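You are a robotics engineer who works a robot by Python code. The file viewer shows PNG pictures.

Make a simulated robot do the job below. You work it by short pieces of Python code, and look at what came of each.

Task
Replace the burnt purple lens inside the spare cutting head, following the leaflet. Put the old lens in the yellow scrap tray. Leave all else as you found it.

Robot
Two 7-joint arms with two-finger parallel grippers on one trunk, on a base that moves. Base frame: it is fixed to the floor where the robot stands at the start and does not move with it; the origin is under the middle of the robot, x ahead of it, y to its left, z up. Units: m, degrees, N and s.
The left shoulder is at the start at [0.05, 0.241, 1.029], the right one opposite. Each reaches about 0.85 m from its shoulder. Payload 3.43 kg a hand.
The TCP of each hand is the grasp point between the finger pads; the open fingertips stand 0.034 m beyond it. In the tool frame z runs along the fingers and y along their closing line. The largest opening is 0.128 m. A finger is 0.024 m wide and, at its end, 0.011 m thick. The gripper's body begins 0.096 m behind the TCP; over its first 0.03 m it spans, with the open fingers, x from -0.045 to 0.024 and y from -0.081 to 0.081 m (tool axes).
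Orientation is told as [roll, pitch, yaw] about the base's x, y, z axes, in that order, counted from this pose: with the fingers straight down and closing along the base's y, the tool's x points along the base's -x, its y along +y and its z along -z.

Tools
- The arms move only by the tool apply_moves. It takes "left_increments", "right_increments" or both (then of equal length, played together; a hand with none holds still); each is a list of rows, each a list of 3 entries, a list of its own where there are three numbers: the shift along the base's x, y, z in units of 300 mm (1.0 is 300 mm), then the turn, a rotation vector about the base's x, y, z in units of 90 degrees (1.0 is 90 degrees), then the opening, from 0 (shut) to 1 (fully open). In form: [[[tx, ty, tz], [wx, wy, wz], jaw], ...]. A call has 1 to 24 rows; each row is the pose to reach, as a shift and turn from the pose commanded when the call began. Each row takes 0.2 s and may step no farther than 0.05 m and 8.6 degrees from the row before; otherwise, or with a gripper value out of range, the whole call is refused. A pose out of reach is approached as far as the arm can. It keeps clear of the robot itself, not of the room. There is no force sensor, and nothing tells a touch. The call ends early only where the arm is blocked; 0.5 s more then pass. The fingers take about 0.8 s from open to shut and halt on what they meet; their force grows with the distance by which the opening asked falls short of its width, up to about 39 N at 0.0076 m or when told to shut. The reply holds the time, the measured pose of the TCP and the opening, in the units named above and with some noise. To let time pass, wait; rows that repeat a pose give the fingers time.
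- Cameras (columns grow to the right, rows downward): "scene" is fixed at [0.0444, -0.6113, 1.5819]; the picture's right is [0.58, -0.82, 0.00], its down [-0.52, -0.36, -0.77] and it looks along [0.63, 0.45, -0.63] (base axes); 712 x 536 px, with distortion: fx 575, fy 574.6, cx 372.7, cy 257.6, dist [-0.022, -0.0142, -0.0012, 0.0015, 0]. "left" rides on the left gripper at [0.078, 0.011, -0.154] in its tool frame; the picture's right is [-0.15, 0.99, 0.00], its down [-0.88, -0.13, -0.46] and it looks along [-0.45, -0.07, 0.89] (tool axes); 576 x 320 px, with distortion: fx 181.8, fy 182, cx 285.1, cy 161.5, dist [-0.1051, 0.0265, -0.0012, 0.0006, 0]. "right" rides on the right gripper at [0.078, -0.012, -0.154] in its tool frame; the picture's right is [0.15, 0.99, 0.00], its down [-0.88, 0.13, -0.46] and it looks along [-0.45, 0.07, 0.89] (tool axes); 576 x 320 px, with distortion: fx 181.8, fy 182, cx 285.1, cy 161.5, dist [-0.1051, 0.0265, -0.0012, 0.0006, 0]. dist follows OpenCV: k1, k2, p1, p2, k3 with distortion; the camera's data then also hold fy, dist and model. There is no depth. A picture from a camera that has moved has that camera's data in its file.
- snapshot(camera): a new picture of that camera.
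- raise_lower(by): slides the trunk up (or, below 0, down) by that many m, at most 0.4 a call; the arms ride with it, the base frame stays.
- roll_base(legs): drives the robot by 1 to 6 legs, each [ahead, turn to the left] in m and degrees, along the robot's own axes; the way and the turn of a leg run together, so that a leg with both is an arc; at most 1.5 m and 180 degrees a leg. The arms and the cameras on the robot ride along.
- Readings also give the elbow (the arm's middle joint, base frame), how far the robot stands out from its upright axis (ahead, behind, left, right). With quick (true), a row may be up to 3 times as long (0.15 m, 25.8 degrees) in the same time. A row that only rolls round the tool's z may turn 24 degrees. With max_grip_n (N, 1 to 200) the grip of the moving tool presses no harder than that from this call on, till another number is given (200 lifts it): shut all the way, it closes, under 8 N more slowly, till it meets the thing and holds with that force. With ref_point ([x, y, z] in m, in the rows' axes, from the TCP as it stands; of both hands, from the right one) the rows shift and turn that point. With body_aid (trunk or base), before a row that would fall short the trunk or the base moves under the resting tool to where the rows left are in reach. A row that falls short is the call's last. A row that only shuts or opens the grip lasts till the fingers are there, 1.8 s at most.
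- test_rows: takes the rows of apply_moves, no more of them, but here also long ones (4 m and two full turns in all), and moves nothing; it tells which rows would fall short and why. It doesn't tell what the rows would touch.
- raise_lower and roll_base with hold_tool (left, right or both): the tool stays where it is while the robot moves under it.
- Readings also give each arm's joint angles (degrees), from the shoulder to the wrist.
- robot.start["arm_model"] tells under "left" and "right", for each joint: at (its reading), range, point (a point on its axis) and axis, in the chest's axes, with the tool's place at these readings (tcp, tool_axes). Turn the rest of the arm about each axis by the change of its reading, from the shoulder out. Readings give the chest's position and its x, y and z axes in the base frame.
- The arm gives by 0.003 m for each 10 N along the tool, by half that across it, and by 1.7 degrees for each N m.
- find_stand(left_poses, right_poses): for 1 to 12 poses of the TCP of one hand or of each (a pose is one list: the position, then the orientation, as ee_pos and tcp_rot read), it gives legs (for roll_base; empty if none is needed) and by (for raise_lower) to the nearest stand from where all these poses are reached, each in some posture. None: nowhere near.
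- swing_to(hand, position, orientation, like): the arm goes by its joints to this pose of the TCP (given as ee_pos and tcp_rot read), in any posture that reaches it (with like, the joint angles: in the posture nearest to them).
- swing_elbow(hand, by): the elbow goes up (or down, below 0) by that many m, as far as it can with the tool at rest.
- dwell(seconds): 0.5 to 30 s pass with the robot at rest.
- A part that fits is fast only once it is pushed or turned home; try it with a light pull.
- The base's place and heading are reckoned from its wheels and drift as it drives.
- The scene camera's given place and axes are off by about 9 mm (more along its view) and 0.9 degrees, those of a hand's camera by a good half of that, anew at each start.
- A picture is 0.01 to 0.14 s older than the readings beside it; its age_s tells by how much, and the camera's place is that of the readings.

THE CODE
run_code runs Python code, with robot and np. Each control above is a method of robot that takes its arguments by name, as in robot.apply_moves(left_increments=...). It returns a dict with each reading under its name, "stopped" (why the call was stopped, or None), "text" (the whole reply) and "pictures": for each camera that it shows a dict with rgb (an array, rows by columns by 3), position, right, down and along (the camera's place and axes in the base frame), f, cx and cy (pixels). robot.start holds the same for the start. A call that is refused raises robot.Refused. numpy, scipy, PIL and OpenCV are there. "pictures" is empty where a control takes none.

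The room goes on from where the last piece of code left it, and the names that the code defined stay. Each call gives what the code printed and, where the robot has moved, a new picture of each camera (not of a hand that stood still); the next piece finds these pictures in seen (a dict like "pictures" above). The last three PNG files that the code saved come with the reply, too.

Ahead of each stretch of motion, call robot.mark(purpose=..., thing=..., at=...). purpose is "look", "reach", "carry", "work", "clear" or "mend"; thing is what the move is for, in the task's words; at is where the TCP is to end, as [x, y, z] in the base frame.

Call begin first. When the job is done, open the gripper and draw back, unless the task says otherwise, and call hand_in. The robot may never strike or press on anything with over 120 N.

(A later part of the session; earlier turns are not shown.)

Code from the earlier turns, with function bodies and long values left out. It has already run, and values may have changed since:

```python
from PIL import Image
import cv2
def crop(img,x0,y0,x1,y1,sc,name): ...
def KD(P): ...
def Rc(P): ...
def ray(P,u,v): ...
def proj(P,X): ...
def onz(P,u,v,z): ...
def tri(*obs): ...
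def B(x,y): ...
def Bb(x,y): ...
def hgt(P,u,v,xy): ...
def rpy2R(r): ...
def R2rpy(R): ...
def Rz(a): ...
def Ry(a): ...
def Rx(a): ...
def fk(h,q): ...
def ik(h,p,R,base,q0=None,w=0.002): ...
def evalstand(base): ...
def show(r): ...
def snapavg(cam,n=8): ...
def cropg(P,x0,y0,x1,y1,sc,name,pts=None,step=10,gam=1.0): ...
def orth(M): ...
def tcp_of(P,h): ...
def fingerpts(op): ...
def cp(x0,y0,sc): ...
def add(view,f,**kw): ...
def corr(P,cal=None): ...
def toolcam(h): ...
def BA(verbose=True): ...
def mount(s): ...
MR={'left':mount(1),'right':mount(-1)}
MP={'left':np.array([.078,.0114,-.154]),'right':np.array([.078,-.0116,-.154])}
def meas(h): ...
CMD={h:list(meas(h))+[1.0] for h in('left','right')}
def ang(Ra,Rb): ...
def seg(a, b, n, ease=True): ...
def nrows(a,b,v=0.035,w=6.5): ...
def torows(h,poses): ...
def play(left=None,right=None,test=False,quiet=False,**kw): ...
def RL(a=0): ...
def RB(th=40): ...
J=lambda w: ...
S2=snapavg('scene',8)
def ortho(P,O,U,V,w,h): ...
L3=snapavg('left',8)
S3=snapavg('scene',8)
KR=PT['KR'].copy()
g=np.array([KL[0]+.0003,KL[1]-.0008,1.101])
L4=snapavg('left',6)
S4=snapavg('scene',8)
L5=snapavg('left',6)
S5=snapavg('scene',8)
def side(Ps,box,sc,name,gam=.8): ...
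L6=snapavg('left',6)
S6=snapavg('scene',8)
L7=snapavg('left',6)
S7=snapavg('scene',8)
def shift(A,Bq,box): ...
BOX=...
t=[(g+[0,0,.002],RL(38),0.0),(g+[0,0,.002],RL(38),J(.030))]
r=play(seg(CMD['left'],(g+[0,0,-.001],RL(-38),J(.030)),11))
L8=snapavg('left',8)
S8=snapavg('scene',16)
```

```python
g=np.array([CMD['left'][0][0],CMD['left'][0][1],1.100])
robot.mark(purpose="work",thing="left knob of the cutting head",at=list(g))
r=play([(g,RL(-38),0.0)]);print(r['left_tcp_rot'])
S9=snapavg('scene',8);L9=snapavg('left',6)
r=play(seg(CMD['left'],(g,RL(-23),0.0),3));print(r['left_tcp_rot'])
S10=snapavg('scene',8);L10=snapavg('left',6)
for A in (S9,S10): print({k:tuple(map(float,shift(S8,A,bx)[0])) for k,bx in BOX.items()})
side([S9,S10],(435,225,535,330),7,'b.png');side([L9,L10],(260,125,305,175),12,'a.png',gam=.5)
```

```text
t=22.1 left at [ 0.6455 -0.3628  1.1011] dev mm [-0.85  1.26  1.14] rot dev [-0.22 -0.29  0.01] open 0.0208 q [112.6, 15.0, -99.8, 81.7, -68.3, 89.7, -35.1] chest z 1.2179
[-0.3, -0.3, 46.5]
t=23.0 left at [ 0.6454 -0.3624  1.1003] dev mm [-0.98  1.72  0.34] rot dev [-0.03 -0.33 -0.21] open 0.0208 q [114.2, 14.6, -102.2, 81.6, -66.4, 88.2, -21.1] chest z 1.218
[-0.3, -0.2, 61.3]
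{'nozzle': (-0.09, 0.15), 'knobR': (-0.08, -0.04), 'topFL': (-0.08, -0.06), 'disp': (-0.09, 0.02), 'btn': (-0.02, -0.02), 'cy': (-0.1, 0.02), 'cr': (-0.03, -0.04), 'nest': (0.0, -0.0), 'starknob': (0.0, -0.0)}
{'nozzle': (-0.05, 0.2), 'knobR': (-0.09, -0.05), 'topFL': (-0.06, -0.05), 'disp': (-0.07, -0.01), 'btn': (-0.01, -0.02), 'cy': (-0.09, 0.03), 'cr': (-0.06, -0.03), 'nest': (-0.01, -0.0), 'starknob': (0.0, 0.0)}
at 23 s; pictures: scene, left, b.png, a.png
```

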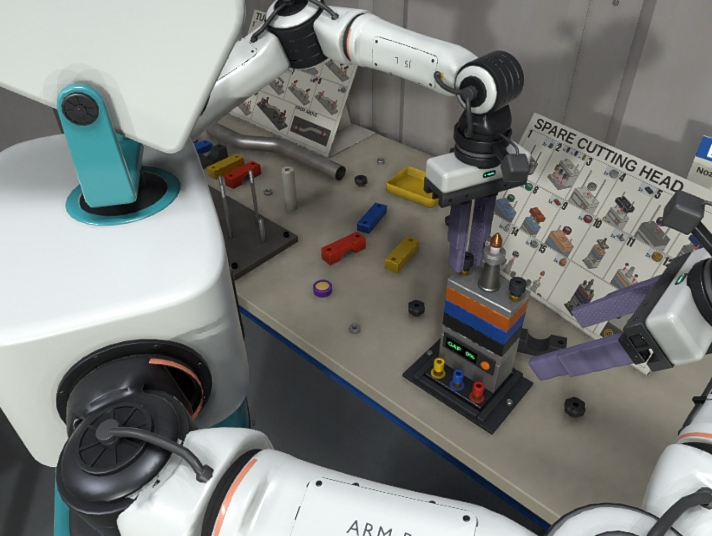

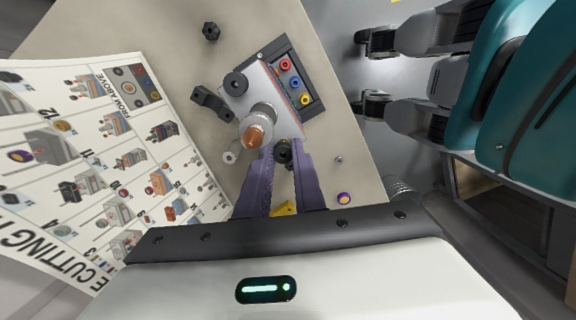

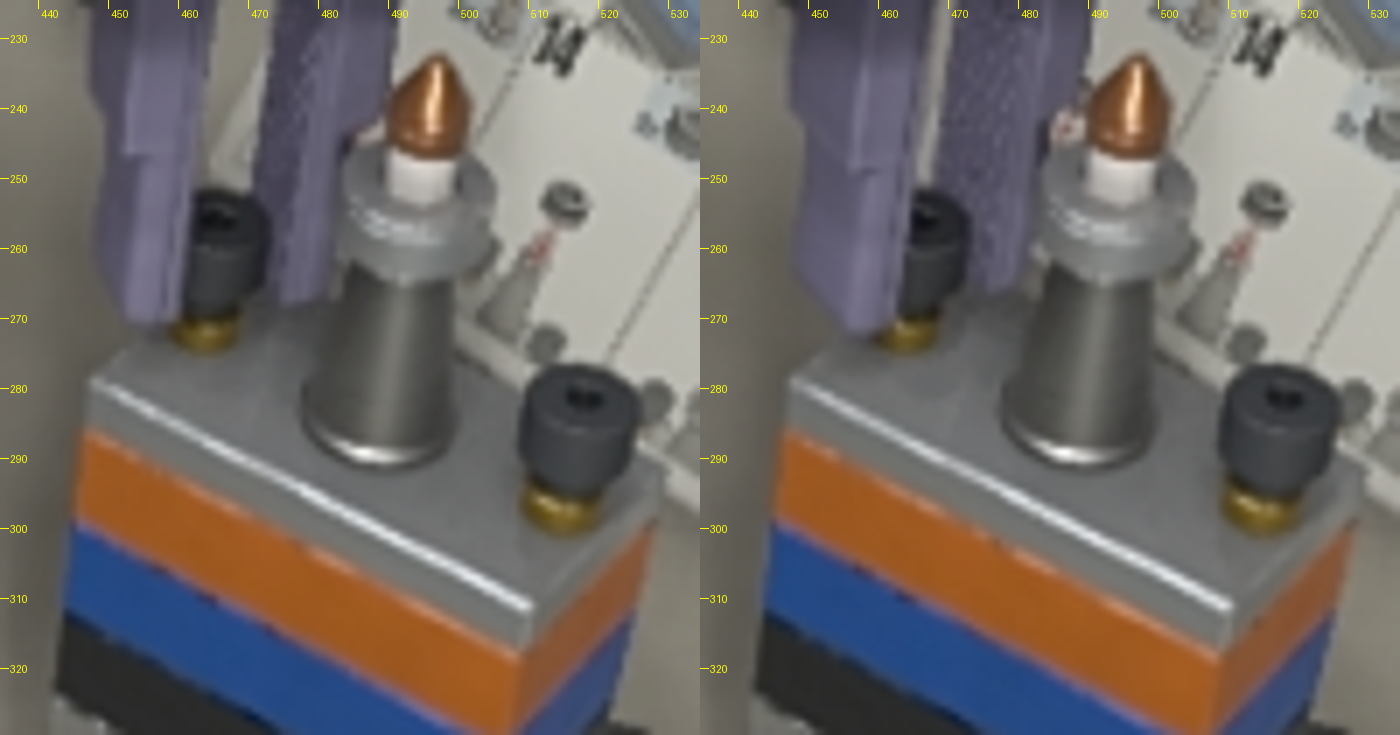

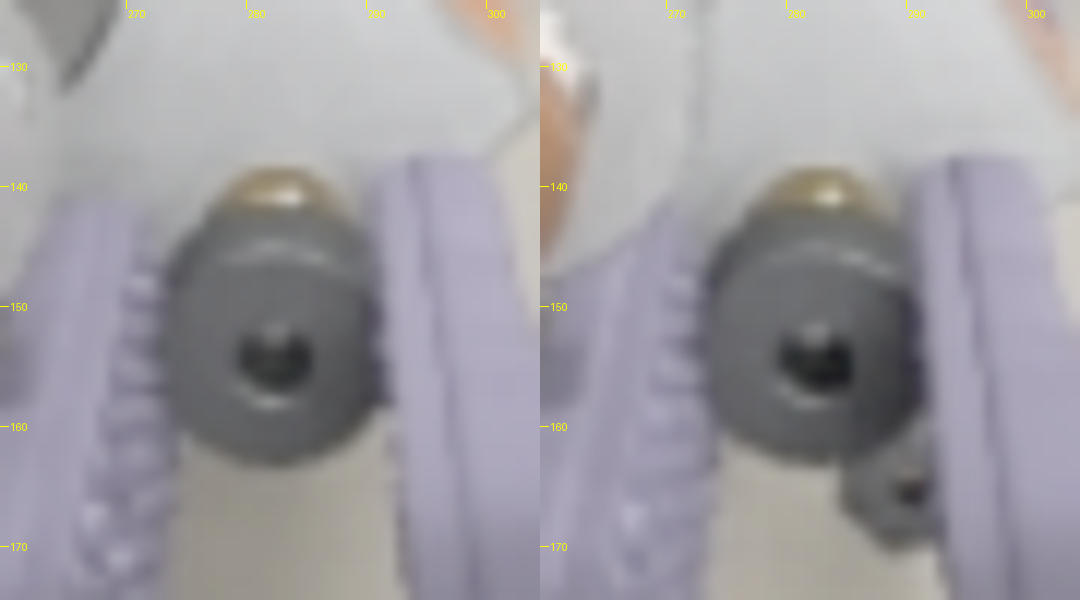

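```python
r=play(seg(CMD['left'],(g,RL(38),0.0),9));print(r['left_tcp_rot'])
S11=snapavg('scene',8);L11=snapavg('left',6)
print({k:tuple(map(float,shift(S8,S11,bx)[0])) for k,bx in BOX.items()})
side([S6,S11],(435,225,535,330),7,'b.png');side([L10,L11,L6],(260,125,305,175),10,'a.png',gam=.5)
for P in (L9,L10,L11,L6):
    print(np.round(P['rgbf'][134:167,281:284].mean((1,2))).astype(int))
```

```text
t=25.2 left at [ 0.6461 -0.3629  1.0998] dev mm [-0.28  1.21 -0.23] rot dev [ 0.05 -0.18 -0.05] open 0.0208 q [119.2, 13.4, -109.3, 81.6, -60.2, 83.7, 37.7] chest z 1.2174
[-0.1, 0.1, 122.6]
{'nozzle': (0.02, 0.31), 'knobR': (-0.08, -0.07), 'topFL': (-0.24, -0.12), 'disp': (-0.08, 0.0), 'btn': (-0.04, -0.02), 'cy': (-0.09, 0.04), 'cr': (-0.07, -0.05), 'nest': (-0.0, -0.0), 'starknob': (0.0, -0.01)}
[143 141 141 139 132  75  80 110  56  51  56  77  65  47  47  47  46  46
  51  32  15  14  14  29  68  39  35  35  33  38  73  84  83]
[148 146 146 144 137  75  71  83  48  48  50  65  59  49  48  48  47  48
  57  36  11   8   9  25  57  35  32  31  28  44 102 117 113]
[ 95  87  78  69  67  42  39  32  21  23  25  20  12  11  11  11   9   8
   6   3   4   3   2   3  16  26  29  27  23  55 142 165 162]
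[ 92  81  69  58  51  44  41  23  20  23  24  17  11  10  10  10   8   6
   8   6   3   3   1   7  30  31  33  29  40 115 160 159 158]
at 25 s; pictures: scene, left, b.png, a.png
```

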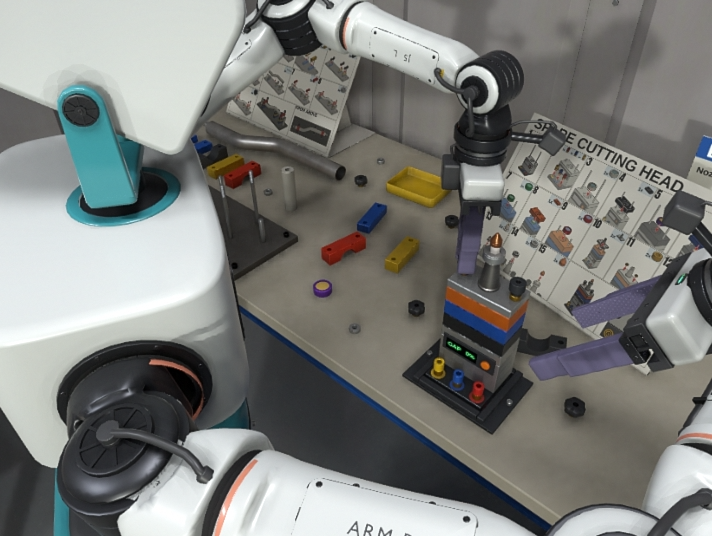

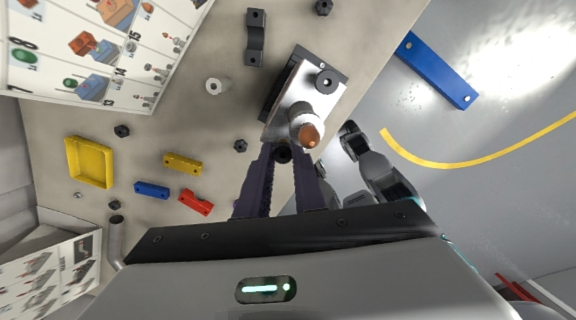

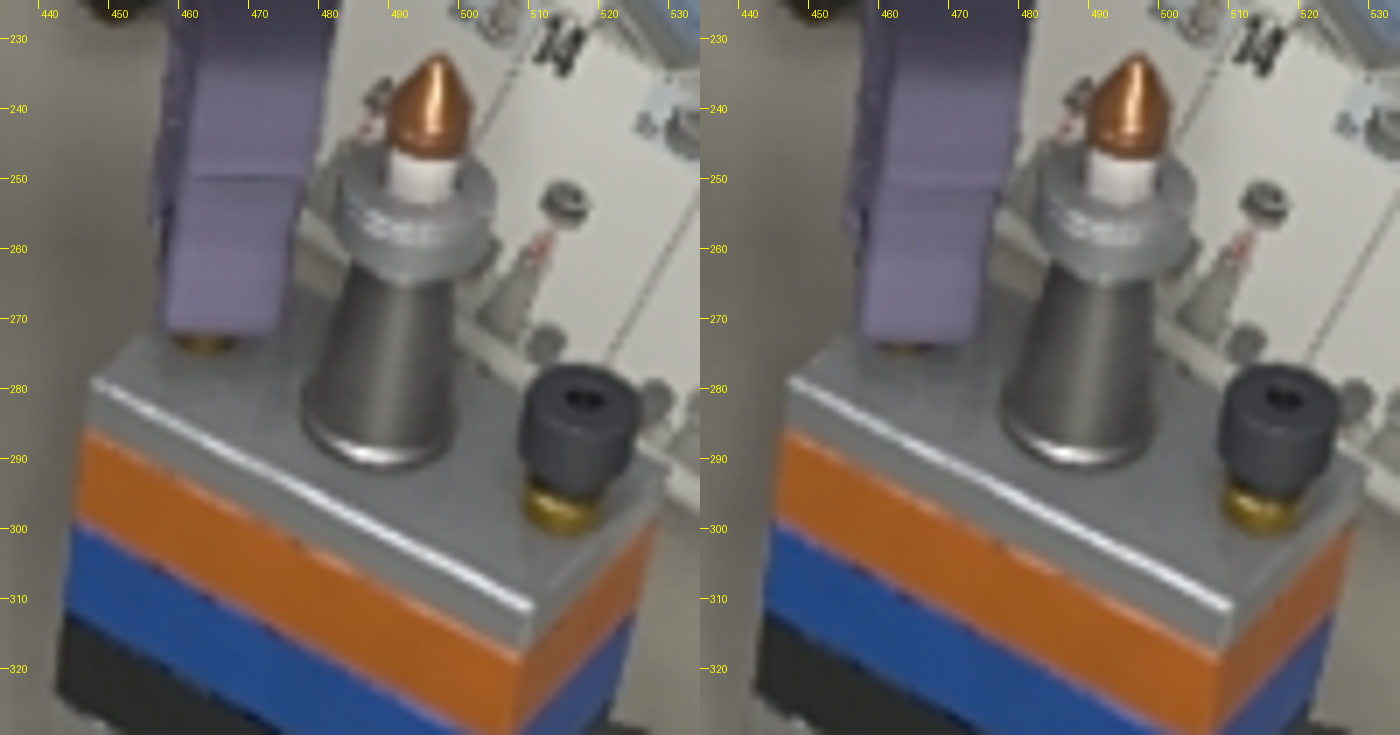

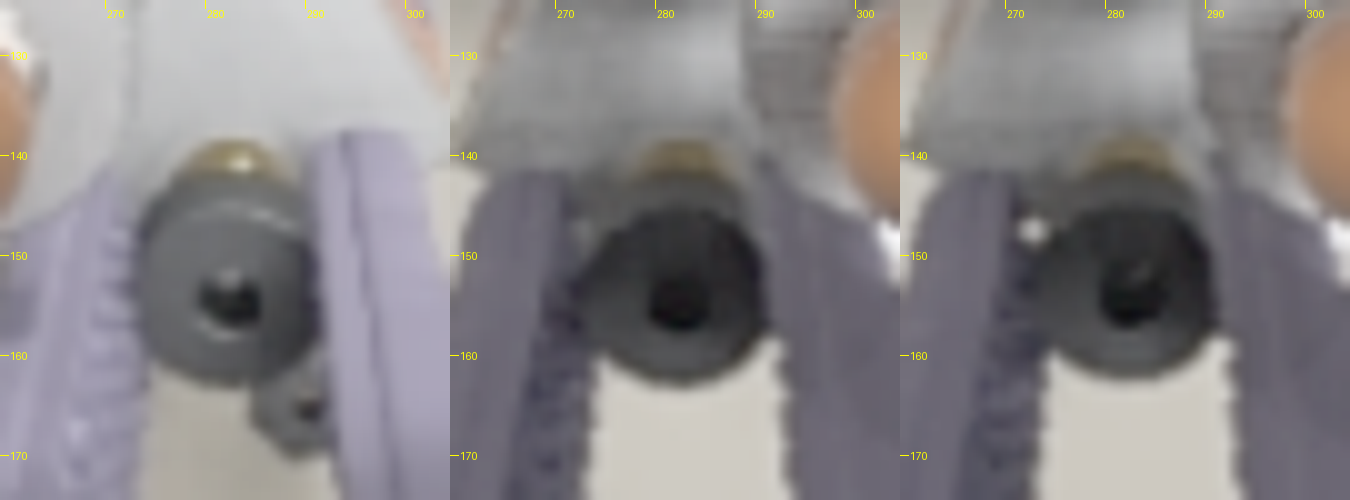

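```python
robot.mark(purpose="work",thing="left knob of the cutting head",at=list(g+[0,0,.005]))
r=play(seg(CMD['left'],(g+[0,0,.005],RL(38),0.0),2)+[(g+[0,0,.005],RL(38),0.0)]);print(r['text'])
S12=snapavg('scene',8);L12=snapavg('left',6)
print({k:tuple(map(float,shift(S11,S12,bx)[0])) for k,bx in BOX.items()})
print('gripper',shift(S11,S12,(445,155,505,200)),'tip',shift(S11,S12,(455,240,480,276)),'chest',shift(S11,S12,(50,330,200,400)),'elbow',shift(S11,S12,(250,0,340,60)))
side([S11,S12],(435,225,535,330),7,'b.png');side([L11,L12],(260,125,305,175),10,'a.png',gam=.5)
```

```text
t=25.9 left at [ 0.6461 -0.363   1.0998] dev mm [-0.29  1.12 -5.18] rot dev [ 0.09 -0.15 -0.25] open 0.0208 q [119.3, 13.3, -109.2, 81.6, -60.2, 83.8, 37.6] chest z 1.2172
t: 25.9
left_ee_pos: [0.6475, -0.3643, 1.1014]
left_tcp_rot: [-0.1, 0.0, 122.4]
left_opening: 0.0208
left_joint angles: [119.3, 13.3, -109.2, 81.6, -60.2, 83.8, 37.6]
left_elbow: [0.655, -0.0623, 1.3609]
right_ee_pos: [0.5198, -0.5597, 1.149]
right_tcp_rot: [-0.3, 39.7, -95.8]
right_opening: 0.09
right_joint angles: [100.2, 44.0, -85.5, 70.3, -46.2, 100.9, -81.9]
right_elbow: [0.2157, -0.6547, 1.2609]
left joints allow a turn about the tool's z of: [210.0, -150.0]
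trunk travel left (down, up): [-0.389, 0.012]
robot x, y, heading: [0.2278, -0.1284, -33.6]
stands out: [0.607, 0.28, 0.362, 0.504]
chest position: [0.2254, -0.1328, 1.2172]
chest axes: [[0.8343, -0.5514, -0.0008], [0.5514, 0.8343, 0.0], [0.0006, -0.0004, 1.0]]
{'nozzle': (0.04, -0.01), 'knobR': (0.01, -0.0), 'topFL': (0.19, 0.11), 'disp': (0.02, 0.0), 'btn': (-0.0, -0.01), 'cy': (0.01, -0.01), 'cr': (0.02, 0.01), 'nest': (-0.0, -0.0), 'starknob': (0.0, 0.01)}
gripper (array([ 0.12, -0.01]), 1.0) tip (array([0.04, 0.01]), 0.998) chest (array([ 0.66, -0.14]), 0.999) elbow (array([0.26, 0.15]), 0.998)
at 26 s; pictures: scene, b.png, a.png
```

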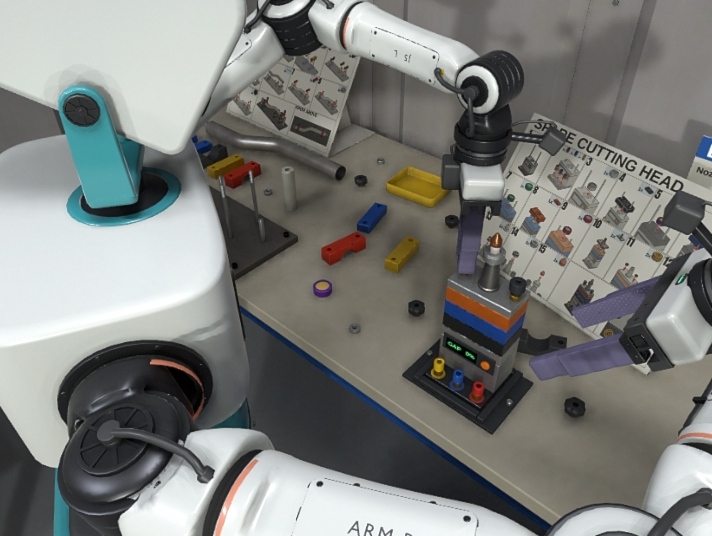

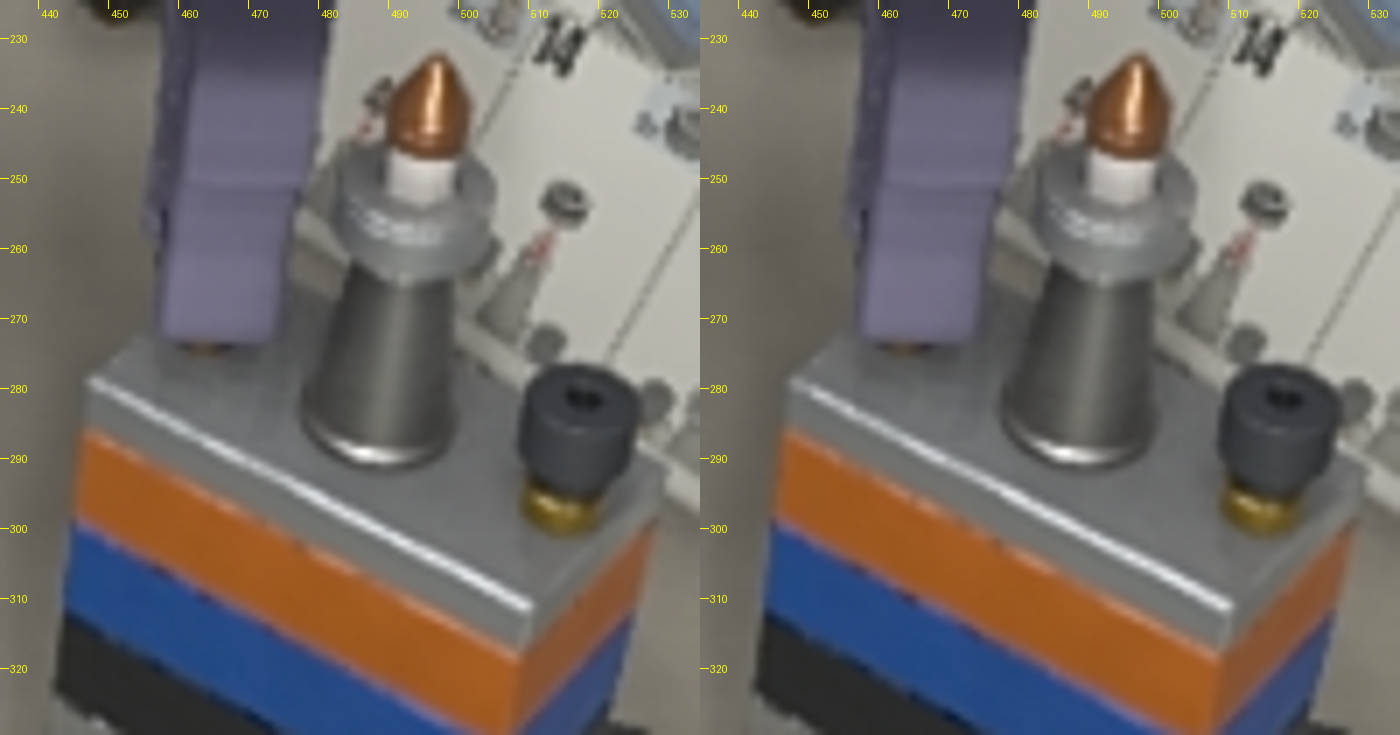

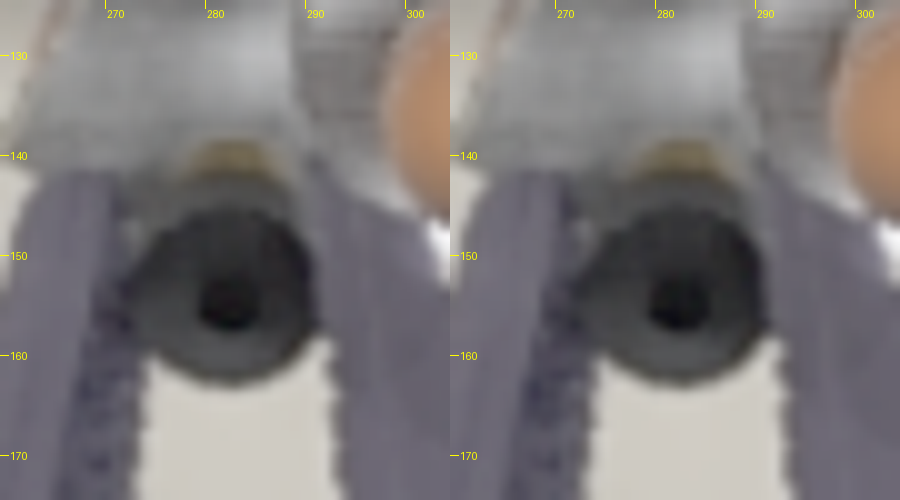

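```python
robot.mark(purpose="work",thing="left knob of the cutting head",at=list(g))
t=[(g,RL(38),0.0),(g,RL(38),J(.030))]
t+=seg(t[-1],(g,RL(-38),J(.030)),11)
r=play(t)
L13=snapavg('left',16);S13=snapavg('scene',16)
print({k:tuple(map(float,shift(S8,S13,bx)[0])) for k,bx in BOX.items()})
print('knobL',shift(S8,S13,(460,249,472,262)),'washerL',shift(S8,S13,(458,271,471,278)),'neck',shift(S8,S13,(459,264,470,272)))
print('cam knob',shift(L8,L13,(272,147,293,167)),'washer',shift(L8,L13,(275,134,292,141)),'knobR',shift(L8,L13,(205,85,240,115)))
side([S8,S13],(445,240,490,285),14,'b.png');side([L8,L13],(260,125,305,175),12,'a.png',gam=.6)
```

```text
t=29.4 left at [ 0.6474 -0.3621  1.099 ] dev mm [ 1.02  2.03 -0.99] rot dev [ 0.24  0.09 -0.23] open 0.0296 q [112.7, 14.7, -100.1, 81.0, -67.7, 89.8, -35.9] chest z 1.2174
{'nozzle': (-0.11, -0.03), 'knobR': (-0.08, -0.05), 'topFL': (-0.19, -0.11), 'disp': (-0.07, -0.0), 'btn': (-0.04, -0.02), 'cy': (-0.11, 0.03), 'cr': (-0.04, -0.05), 'nest': (-0.0, -0.0), 'starknob': (0.01, -0.0)}
knobL (array([-0.11, -0.12]), 0.997) washerL (array([-0.11, -0.02]), 0.994) neck (array([-0.22,  0.07]), 0.942)
cam knob (array([0.17, 0.16]), 0.995) washer (array([0.06, 0.01]), 0.997) knobR (array([-0.21,  0.01]), 0.996)
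at 29 s; pictures: scene, left, b.png, a.png
```

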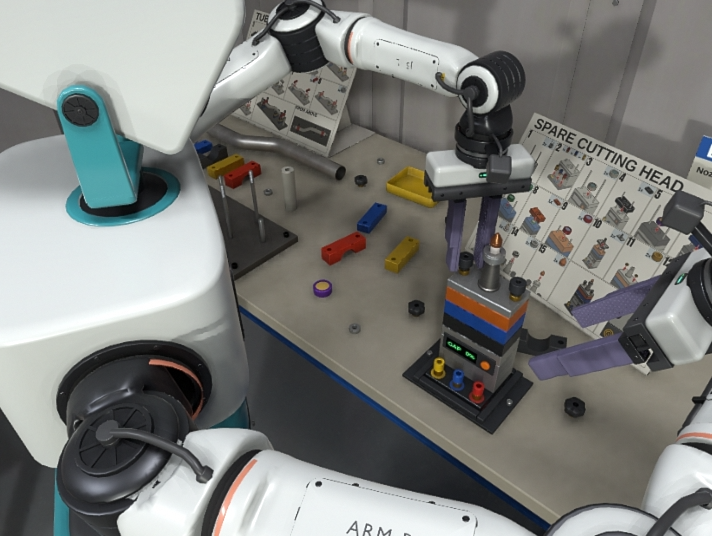

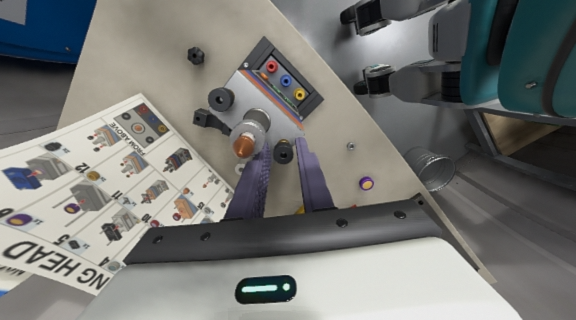

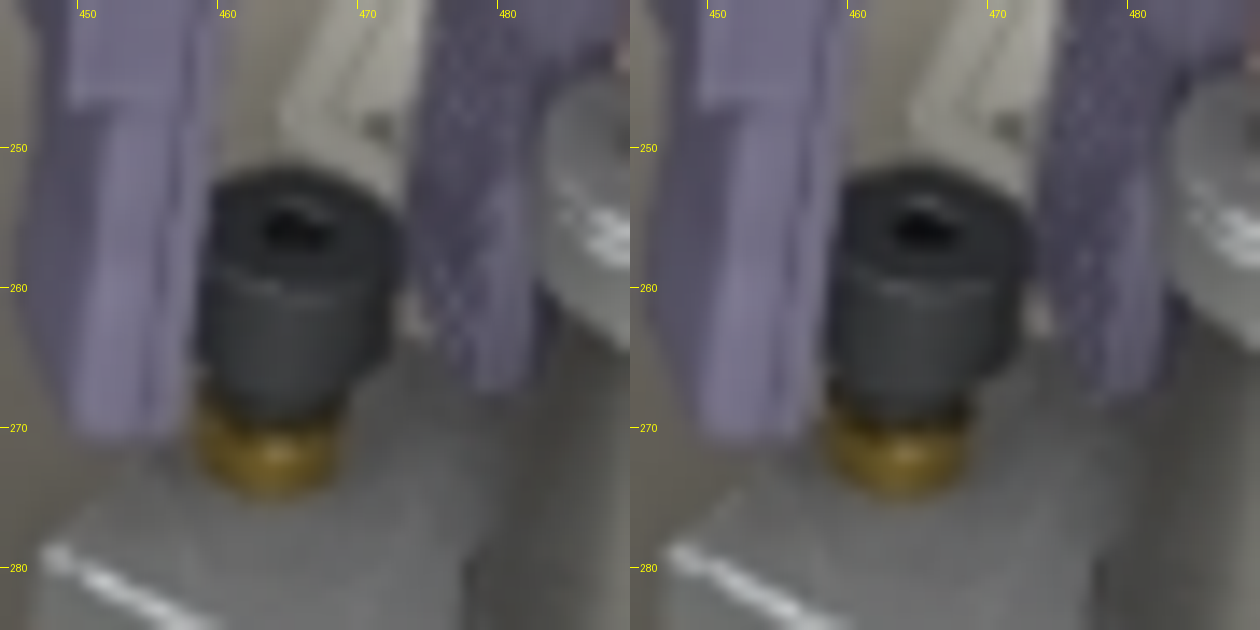

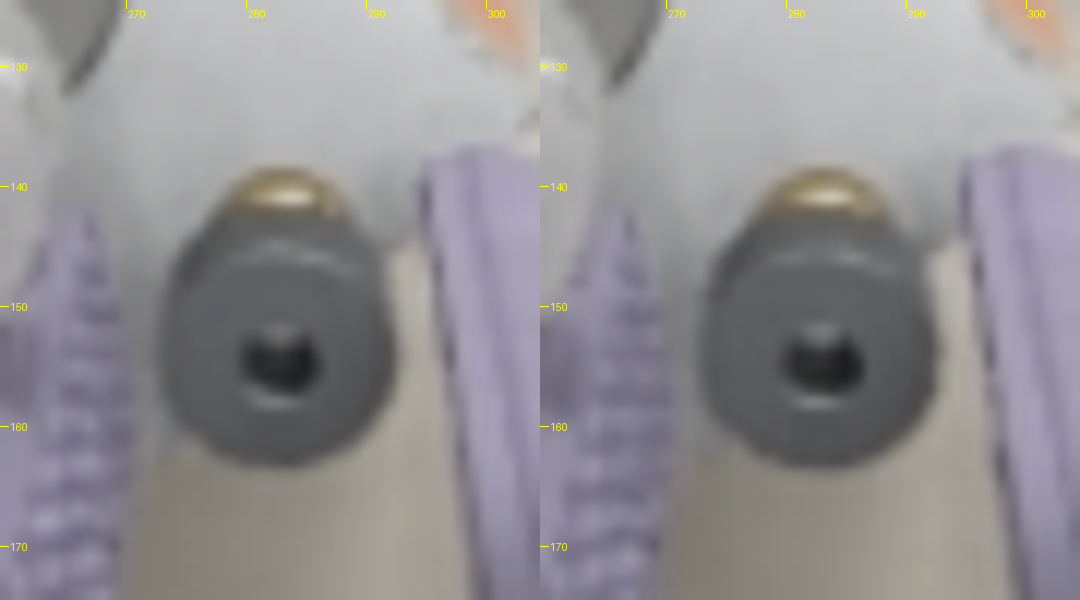

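```python
A_=42
def roll(p0,p1,a0,a1,j,Rf=None):
    Rf=Rf or RL
    pure=np.allclose(p0,p1)
    n=int(np.ceil(abs(a1-a0)/(22 if pure else 8)))
    return [(np.array(p0)+(np.array(p1)-p0)*i/n,Rf(a0+(a1-a0)*i/n),j) for i in range(1,n+1)]
robot.mark(purpose="work",thing="left knob of the cutting head",at=list(g))
t=[(g,RL(-38),0.0)]+roll(g,g,-38,A_,0.0)
r=play(t)
S14=snapavg('scene',8);L14=snapavg('left',6)
r=play([(g,RL(A_),J(.030))]+roll(g,g,A_,-38,J(.030)))
L15=snapavg('left',16);S15=snapavg('scene',16)
print({k:tuple(map(float,shift(S8,S15,bx)[0])) for k,bx in BOX.items()})
print('knobL',shift(S8,S15,(460,249,472,262)),'washerL',shift(S8,S15,(458,271,471,278)))
print('cam knob',shift(L8,L15,(272,147,293,167)),'washer',shift(L8,L15,(275,134,292,141)),'knobR',shift(L8,L15,(205,85,240,115)))
side([S8,S15],(445,240,490,285),14,'b.png');side([L14,L15],(250,115,325,175),9,'a.png',gam=.6)
```

```text
t=31.2 left at [ 0.6465 -0.3625  1.1015] dev mm [0.1  1.56 1.52] rot dev [-0.11  0.24  0.07] open 0.0205 q [119.0, 13.5, -109.2, 81.2, -60.0, 83.8, 41.4] chest z 1.2173
t=33.1 left at [ 0.6476 -0.362   1.1016] dev mm [1.22 2.12 1.62] rot dev [-0.04 -0.15 -0.17] open 0.0304 q [112.2, 15.0, -99.4, 81.4, -68.5, 90.0, -35.6] chest z 1.2189
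{'nozzle': (-0.08, -0.06), 'knobR': (-0.09, -0.04), 'topFL': (-0.19, -0.13), 'disp': (-0.04, -0.05), 'btn': (-0.03, -0.05), 'cy': (-0.1, -0.06), 'cr': (-0.04, -0.12), 'nest': (-0.0, -0.0), 'starknob': (0.0, -0.0)}
knobL (array([-0.  , -0.29]), 0.993) washerL (array([-0.08, -0.39]), 0.887)
cam knob (array([ 0.14, -0.01]), 0.992) washer (array([ 0.17, -0.2 ]), 0.99) knobR (array([ 0.14, -0.41]), 0.995)
at 33 s; pictures: scene, b.png, a.png
```

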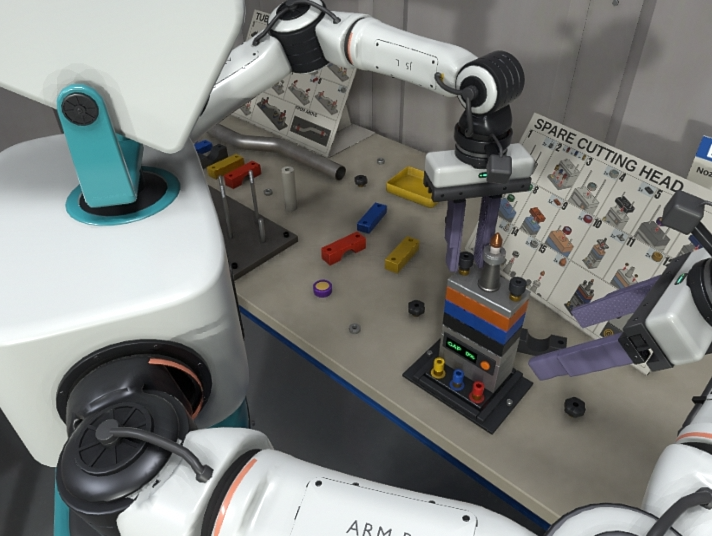

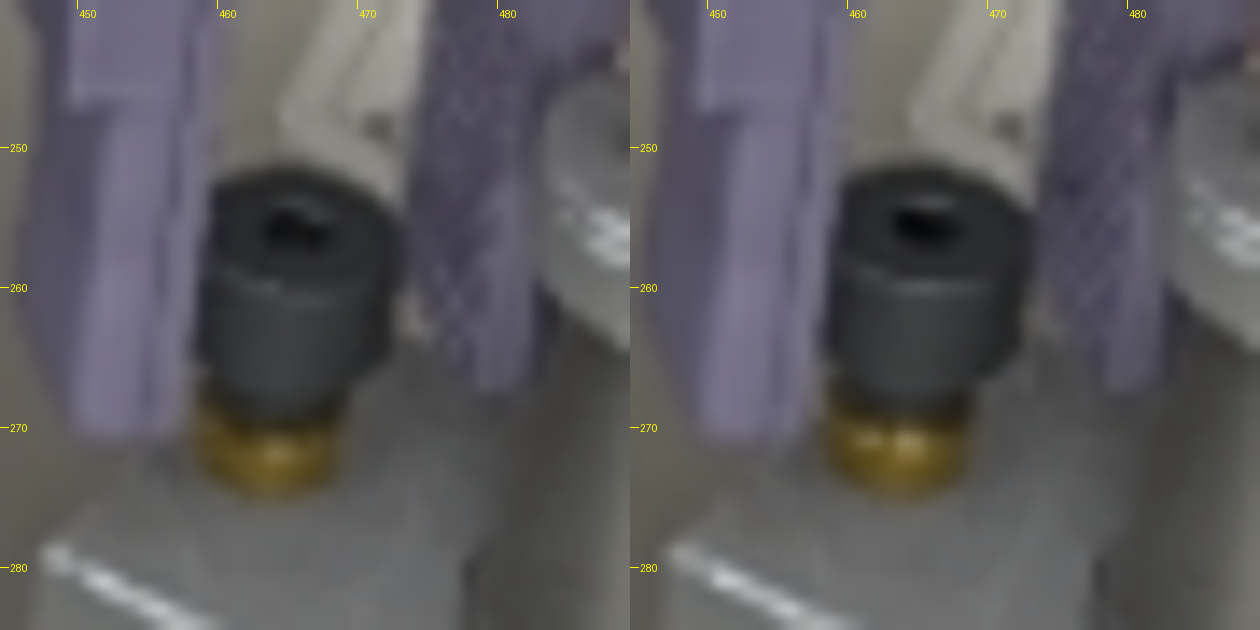

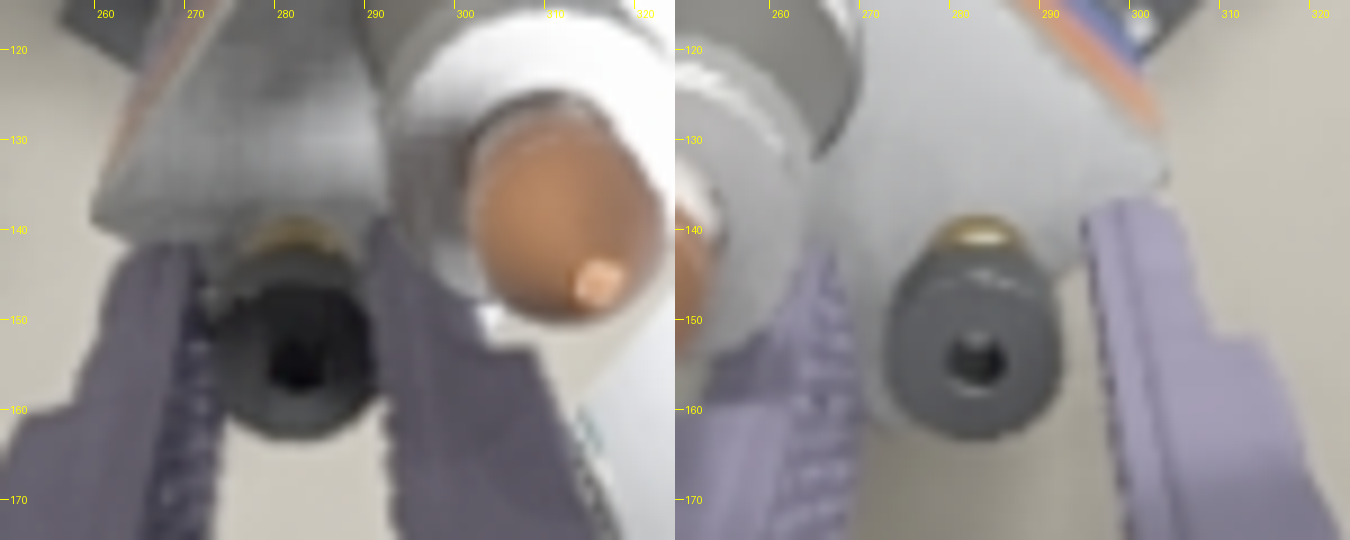

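```python
TURN={'L':156,'R':0}
cur_a=-38
def stroke_out(g,pull=.002):
    global cur_a
    up=g+[0,0,pull]
    t=[(g,RL(cur_a),0.0),(up,RL(cur_a+7),0.0)]+roll(up,up,cur_a+7,A_,0.0)
    d=A_-cur_a;cur_a=A_
    return play(t,quiet=True),d
def back(g,a1=-A_,j=J(.030)):
    global cur_a
    p=CMD['left'][0]
    s=np.sign(a1-cur_a)
    t=[(p,RL(cur_a),j),(g,RL(cur_a+7*s),j)]+roll(g,g,cur_a+7*s,a1,j);cur_a=a1
    return play(t,quiet=True)
GB=(445,155,505,200)
robot.mark(purpose="work",thing="left knob of the cutting head",at=list(g))
for i in range(4):
    r,d=stroke_out(g);TURN['L']+=d
    Sx=snapavg('scene',6);Lx=snapavg('left',4)
    sh=shift(S14,Sx,GB)[0];tip=shift(S14,Sx,(455,240,482,276))[0]
    print(TURN['L'],'gripper',sh,'tip',tip,'knob in cam',shift(L14,Lx,(272,150,292,167))[0],'open',r['left_opening'],'head',shift(S14,Sx,BOX['knobR'])[0])
    if tip[1]<-0.7: break
    back(g)
    Sy=snapavg('scene',8);print('   knobL',shift(S8,Sy,(461,249,471,262))[0])
side([L14,Lx],(250,115,325,175),9,'a.png',gam=.6);side([S8,Sy],(445,240,490,285),14,'b.png')
```

```text
236 gripper [-0.04  0.25] tip [-0.18 -0.19] knob in cam [-0.06 -0.27] open 0.0203 head [0.01 0.01]
   knobL [-0.03 -0.34]
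320 gripper [-0.86 -0.18] tip [-0.36 -0.33] knob in cam [-0.19 -0.42] open 0.0204 head [ 0.04 -0.03]
   knobL [ 0.07 -0.45]
404 gripper [ 0.07 -0.46] tip [ 0.2  -0.36] knob in cam [-0.07  0.04] open 0.0208 head [ 0.01 -0.01]
   knobL [-0.05 -0.6 ]
488 gripper [-0.45  0.07] tip [-0.28 -0.23] knob in cam [-0.1  -0.05] open 0.0204 head [ 0.   -0.03]
   knobL [-0.01 -0.67]
at 50 s; pictures: scene, left, a.png, b.png
```

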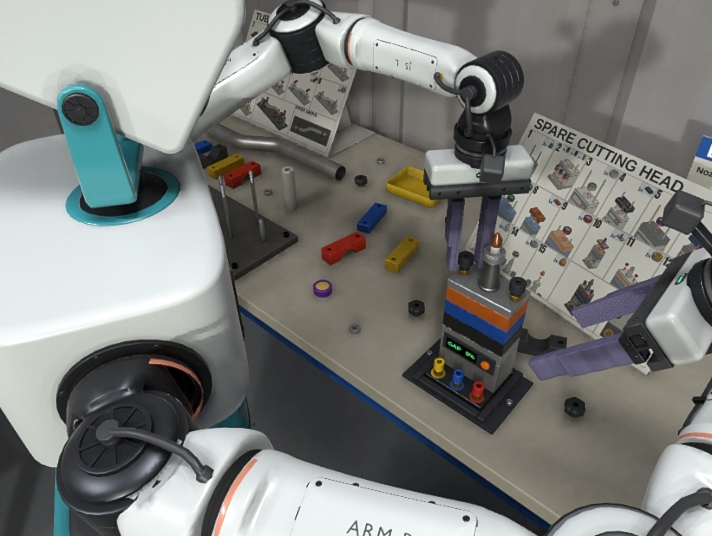

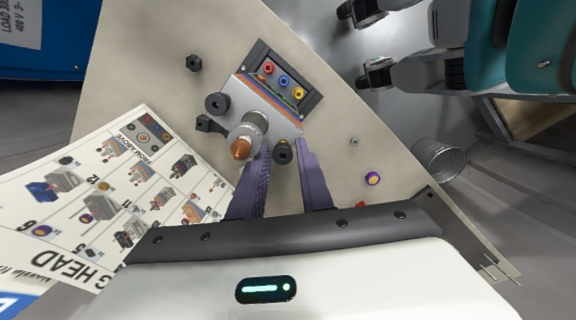

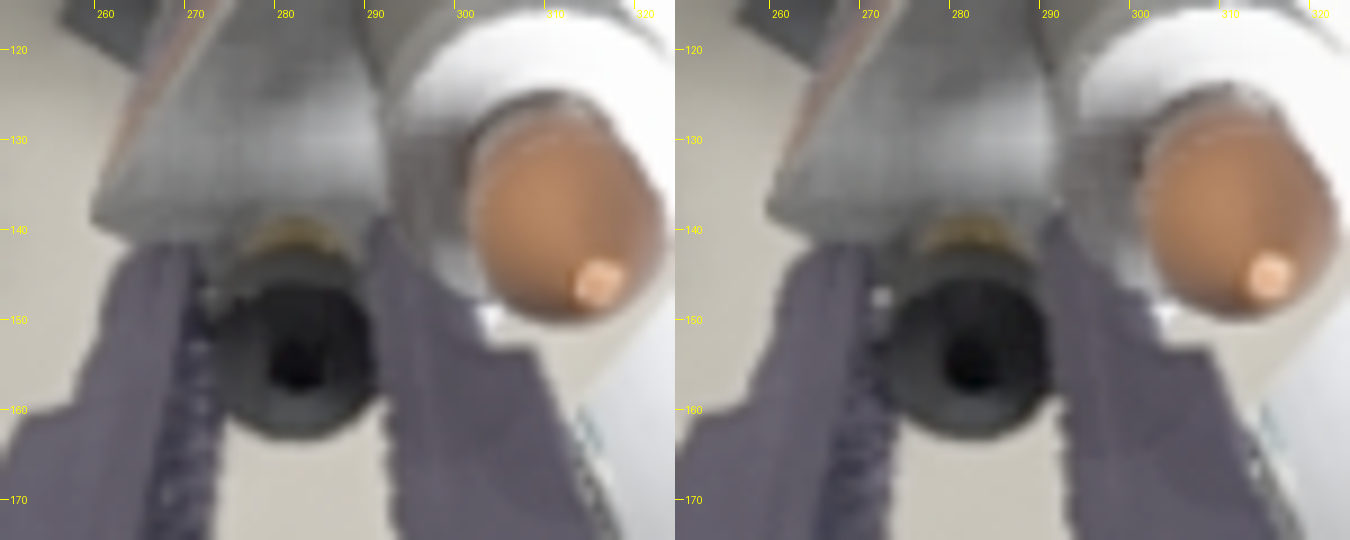

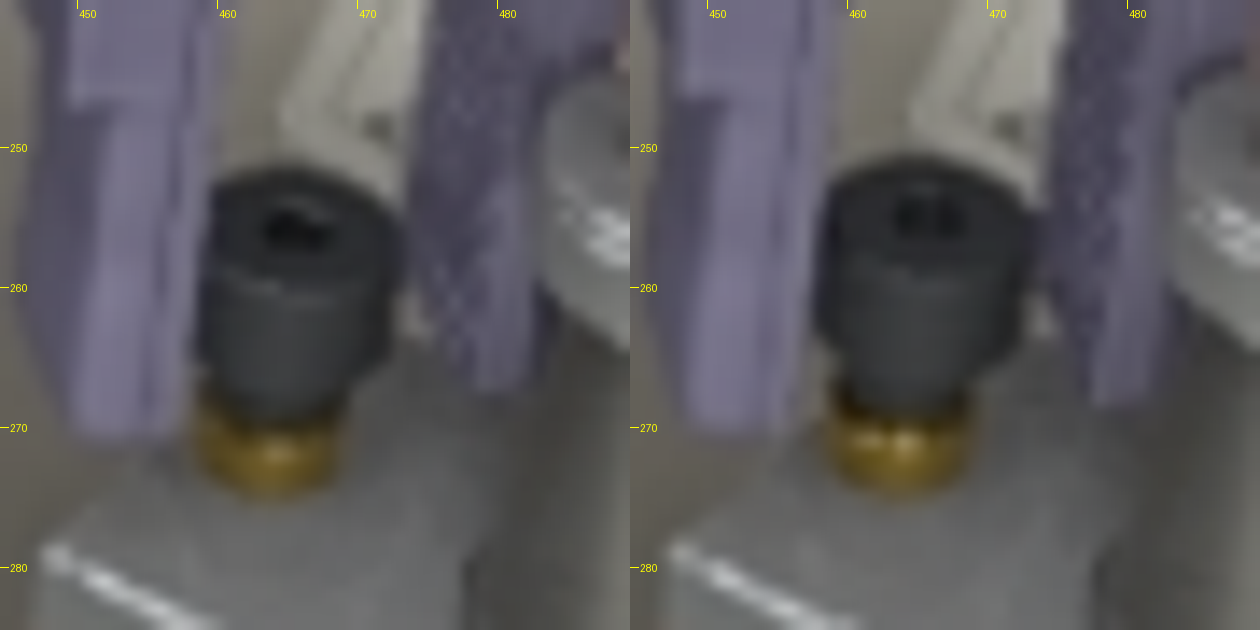

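```python
free=False
for i in range(8):
    r,d=stroke_out(g);TURN['L']+=d
    Sx=snapavg('scene',6);Lx=snapavg('left',4)
    tip=shift(S14,Sx,(455,240,482,276))[0]
    print(TURN['L'],'tip',tip,'knob in cam',shift(L14,Lx,(272,150,292,167))[0],'open',r['left_opening'],'head',shift(S14,Sx,BOX['knobR'])[0],'t',r['t'])
    if tip[1]<-0.7: free=True;break
    back(g)
    Sy=snapavg('scene',8);print('   knobL',shift(S8,Sy,(461,249,471,262))[0])
print('free',free)
side([L14,Lx],(250,115,325,175),9,'a.png',gam=.6);side([S8,Sy],(445,240,490,285),14,'b.png')
```

```text
572 tip [ 0.25 -0.16] knob in cam [-0.05  0.59] open 0.0205 head [ 0.03 -0.02] t 51.6
   knobL [-0.07 -0.86]
656 tip [-0.03 -0.45] knob in cam [-0.    0.09] open 0.0207 head [ 0.02 -0.03] t 55.4
   knobL [-0.01 -1.02]
740 tip [ 0.17 -0.04] knob in cam [-0.22  0.7 ] open 0.0204 head [ 0.01 -0.04] t 59.5
   knobL [-0.06 -1.11]
824 tip [ 0.37 -0.32] knob in cam [-0.18  0.79] open 0.0209 head [ 0.01 -0.04] t 63.3
   knobL [ 0.03 -1.2 ]
908 tip [ 0.01 -0.22] knob in cam [-0.11  0.72] open 0.0206 head [-0.02 -0.06] t 67.4
   knobL [ 0.02 -1.34]
992 tip [-0.23 -0.38] knob in cam [-0.2   0.69] open 0.0205 head [-0.07 -0.11] t 71.5
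   knobL [-0.11 -1.47]
1076 tip [-0.25 -0.47] knob in cam [-0.07  0.76] open 0.0204 head [-0.07 -0.12] t 75.4
   knobL [-0.21 -1.54]
1160 tip [-0.05 -0.31] knob in cam [-0.23  1.17] open 0.0205 head [-0.1  -0.12] t 79.4
   knobL [-0.23 -1.75]
free False
at 81 s; pictures: scene, a.png, b.png
```

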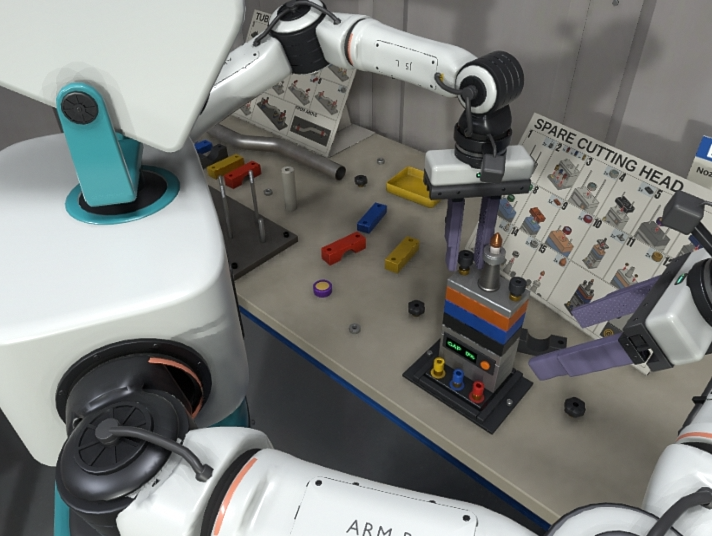

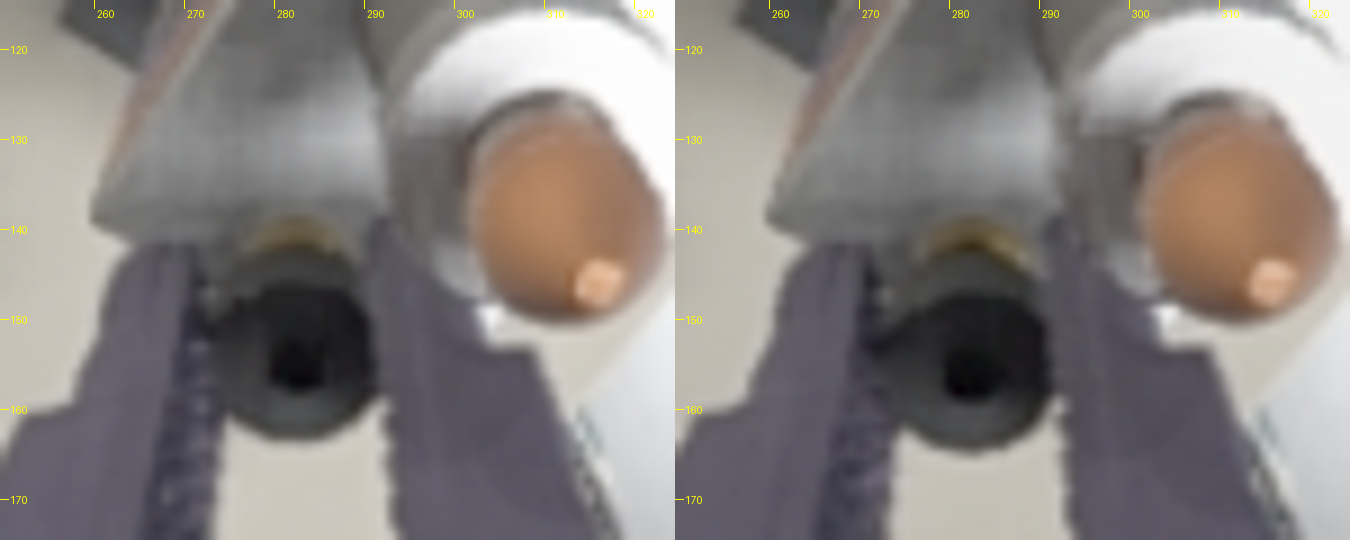

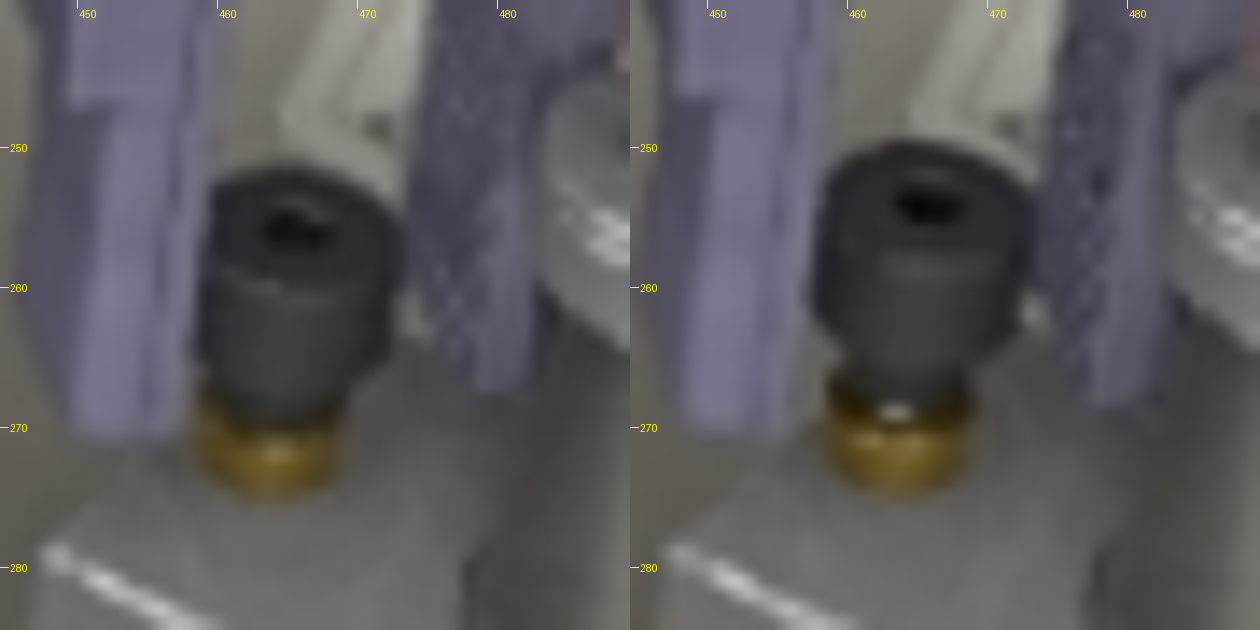

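```python
def withpose(P,h,p,R):
    Q=dict(P);Q['position']=np.array(p)+R@MP[h];M=R@MR[h];Q['right'],Q['down'],Q['along']=M.T;return Q
L14c=corr(withpose(L14,'left',g,RL(42)));L4c=corr(withpose(L4,'left',g+[0,0,.001],RL(0)));L10c=corr(withpose(L10,'left',g,RL(-23)));L11c=corr(withpose(L11,'left',g,RL(38)))
ims=[]
for P in (L4c,L10c,L11c,L14c):
    u,v=proj(P,KR)[0];x0,y0=int(u)-15,int(v)-15;print(x0,y0)
    cropg(P,x0,y0,x0+30,y0+30,12,'a.png',gam=.8,pts=proj(P,[KR+[0,0,-d] for d in (0,.005,.010,.015)]));ims.append(np.array(Image.open('a.png')))
Image.fromarray(np.hstack(ims)).save('a.png')
```

```text
253 55
219 68
312 67
317 71
at 81 s; pictures: a.png
```

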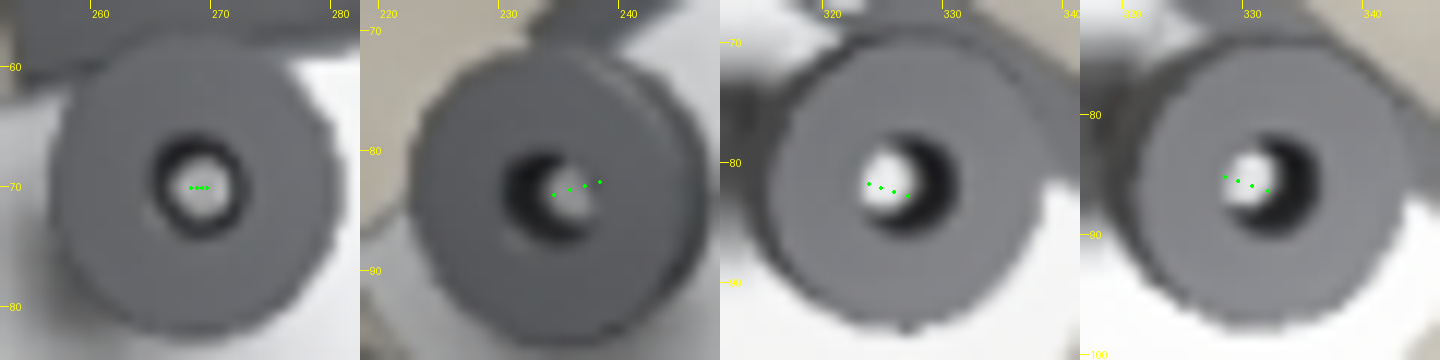

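```python
import time
t0=time.time()
free=False
for i in range(12):
    r,d=stroke_out(g);TURN['L']+=d
    Sx=snapavg('scene',4);Lx=snapavg('left',2)
    tip=shift(S14,Sx,(455,240,482,276))[0]
    print(TURN['L'],'tip',tip,'open',r['left_opening'],'head',shift(S14,Sx,BOX['knobR'])[0],'t',r['t'])
    if tip[1]<-0.75: free=True;break
    back(g)
    Sz=Sy;Sy=snapavg('scene',6);ds=shift(Sz,Sy,(461,245,471,260))[0];print('   knobL step',ds)
print('free',free,time.time()-t0)
side([L14,Lx],(250,115,325,175),9,'a.png',gam=.6);side([S8,Sy],(445,240,490,285),14,'b.png')
```

```text
1244 tip [-0.27 -0.15] open 0.0206 head [-0.07 -0.12] t 83.4
   knobL step [ 0.07 -0.15]
1328 tip [-0.04 -0.27] open 0.0206 head [-0.07 -0.12] t 87.4
   knobL step [-0.02 -0.09]
1412 tip [-0.16 -0.54] open 0.0206 head [-0.11 -0.14] t 91.6
   knobL step [ 0.08 -0.13]
1496 tip [ 0.01 -0.93] open 0.0201 head [-0.15 -0.16] t 95.7
free True 70.40091848373413
at 96 s; pictures: scene, left, a.png, b.png
```

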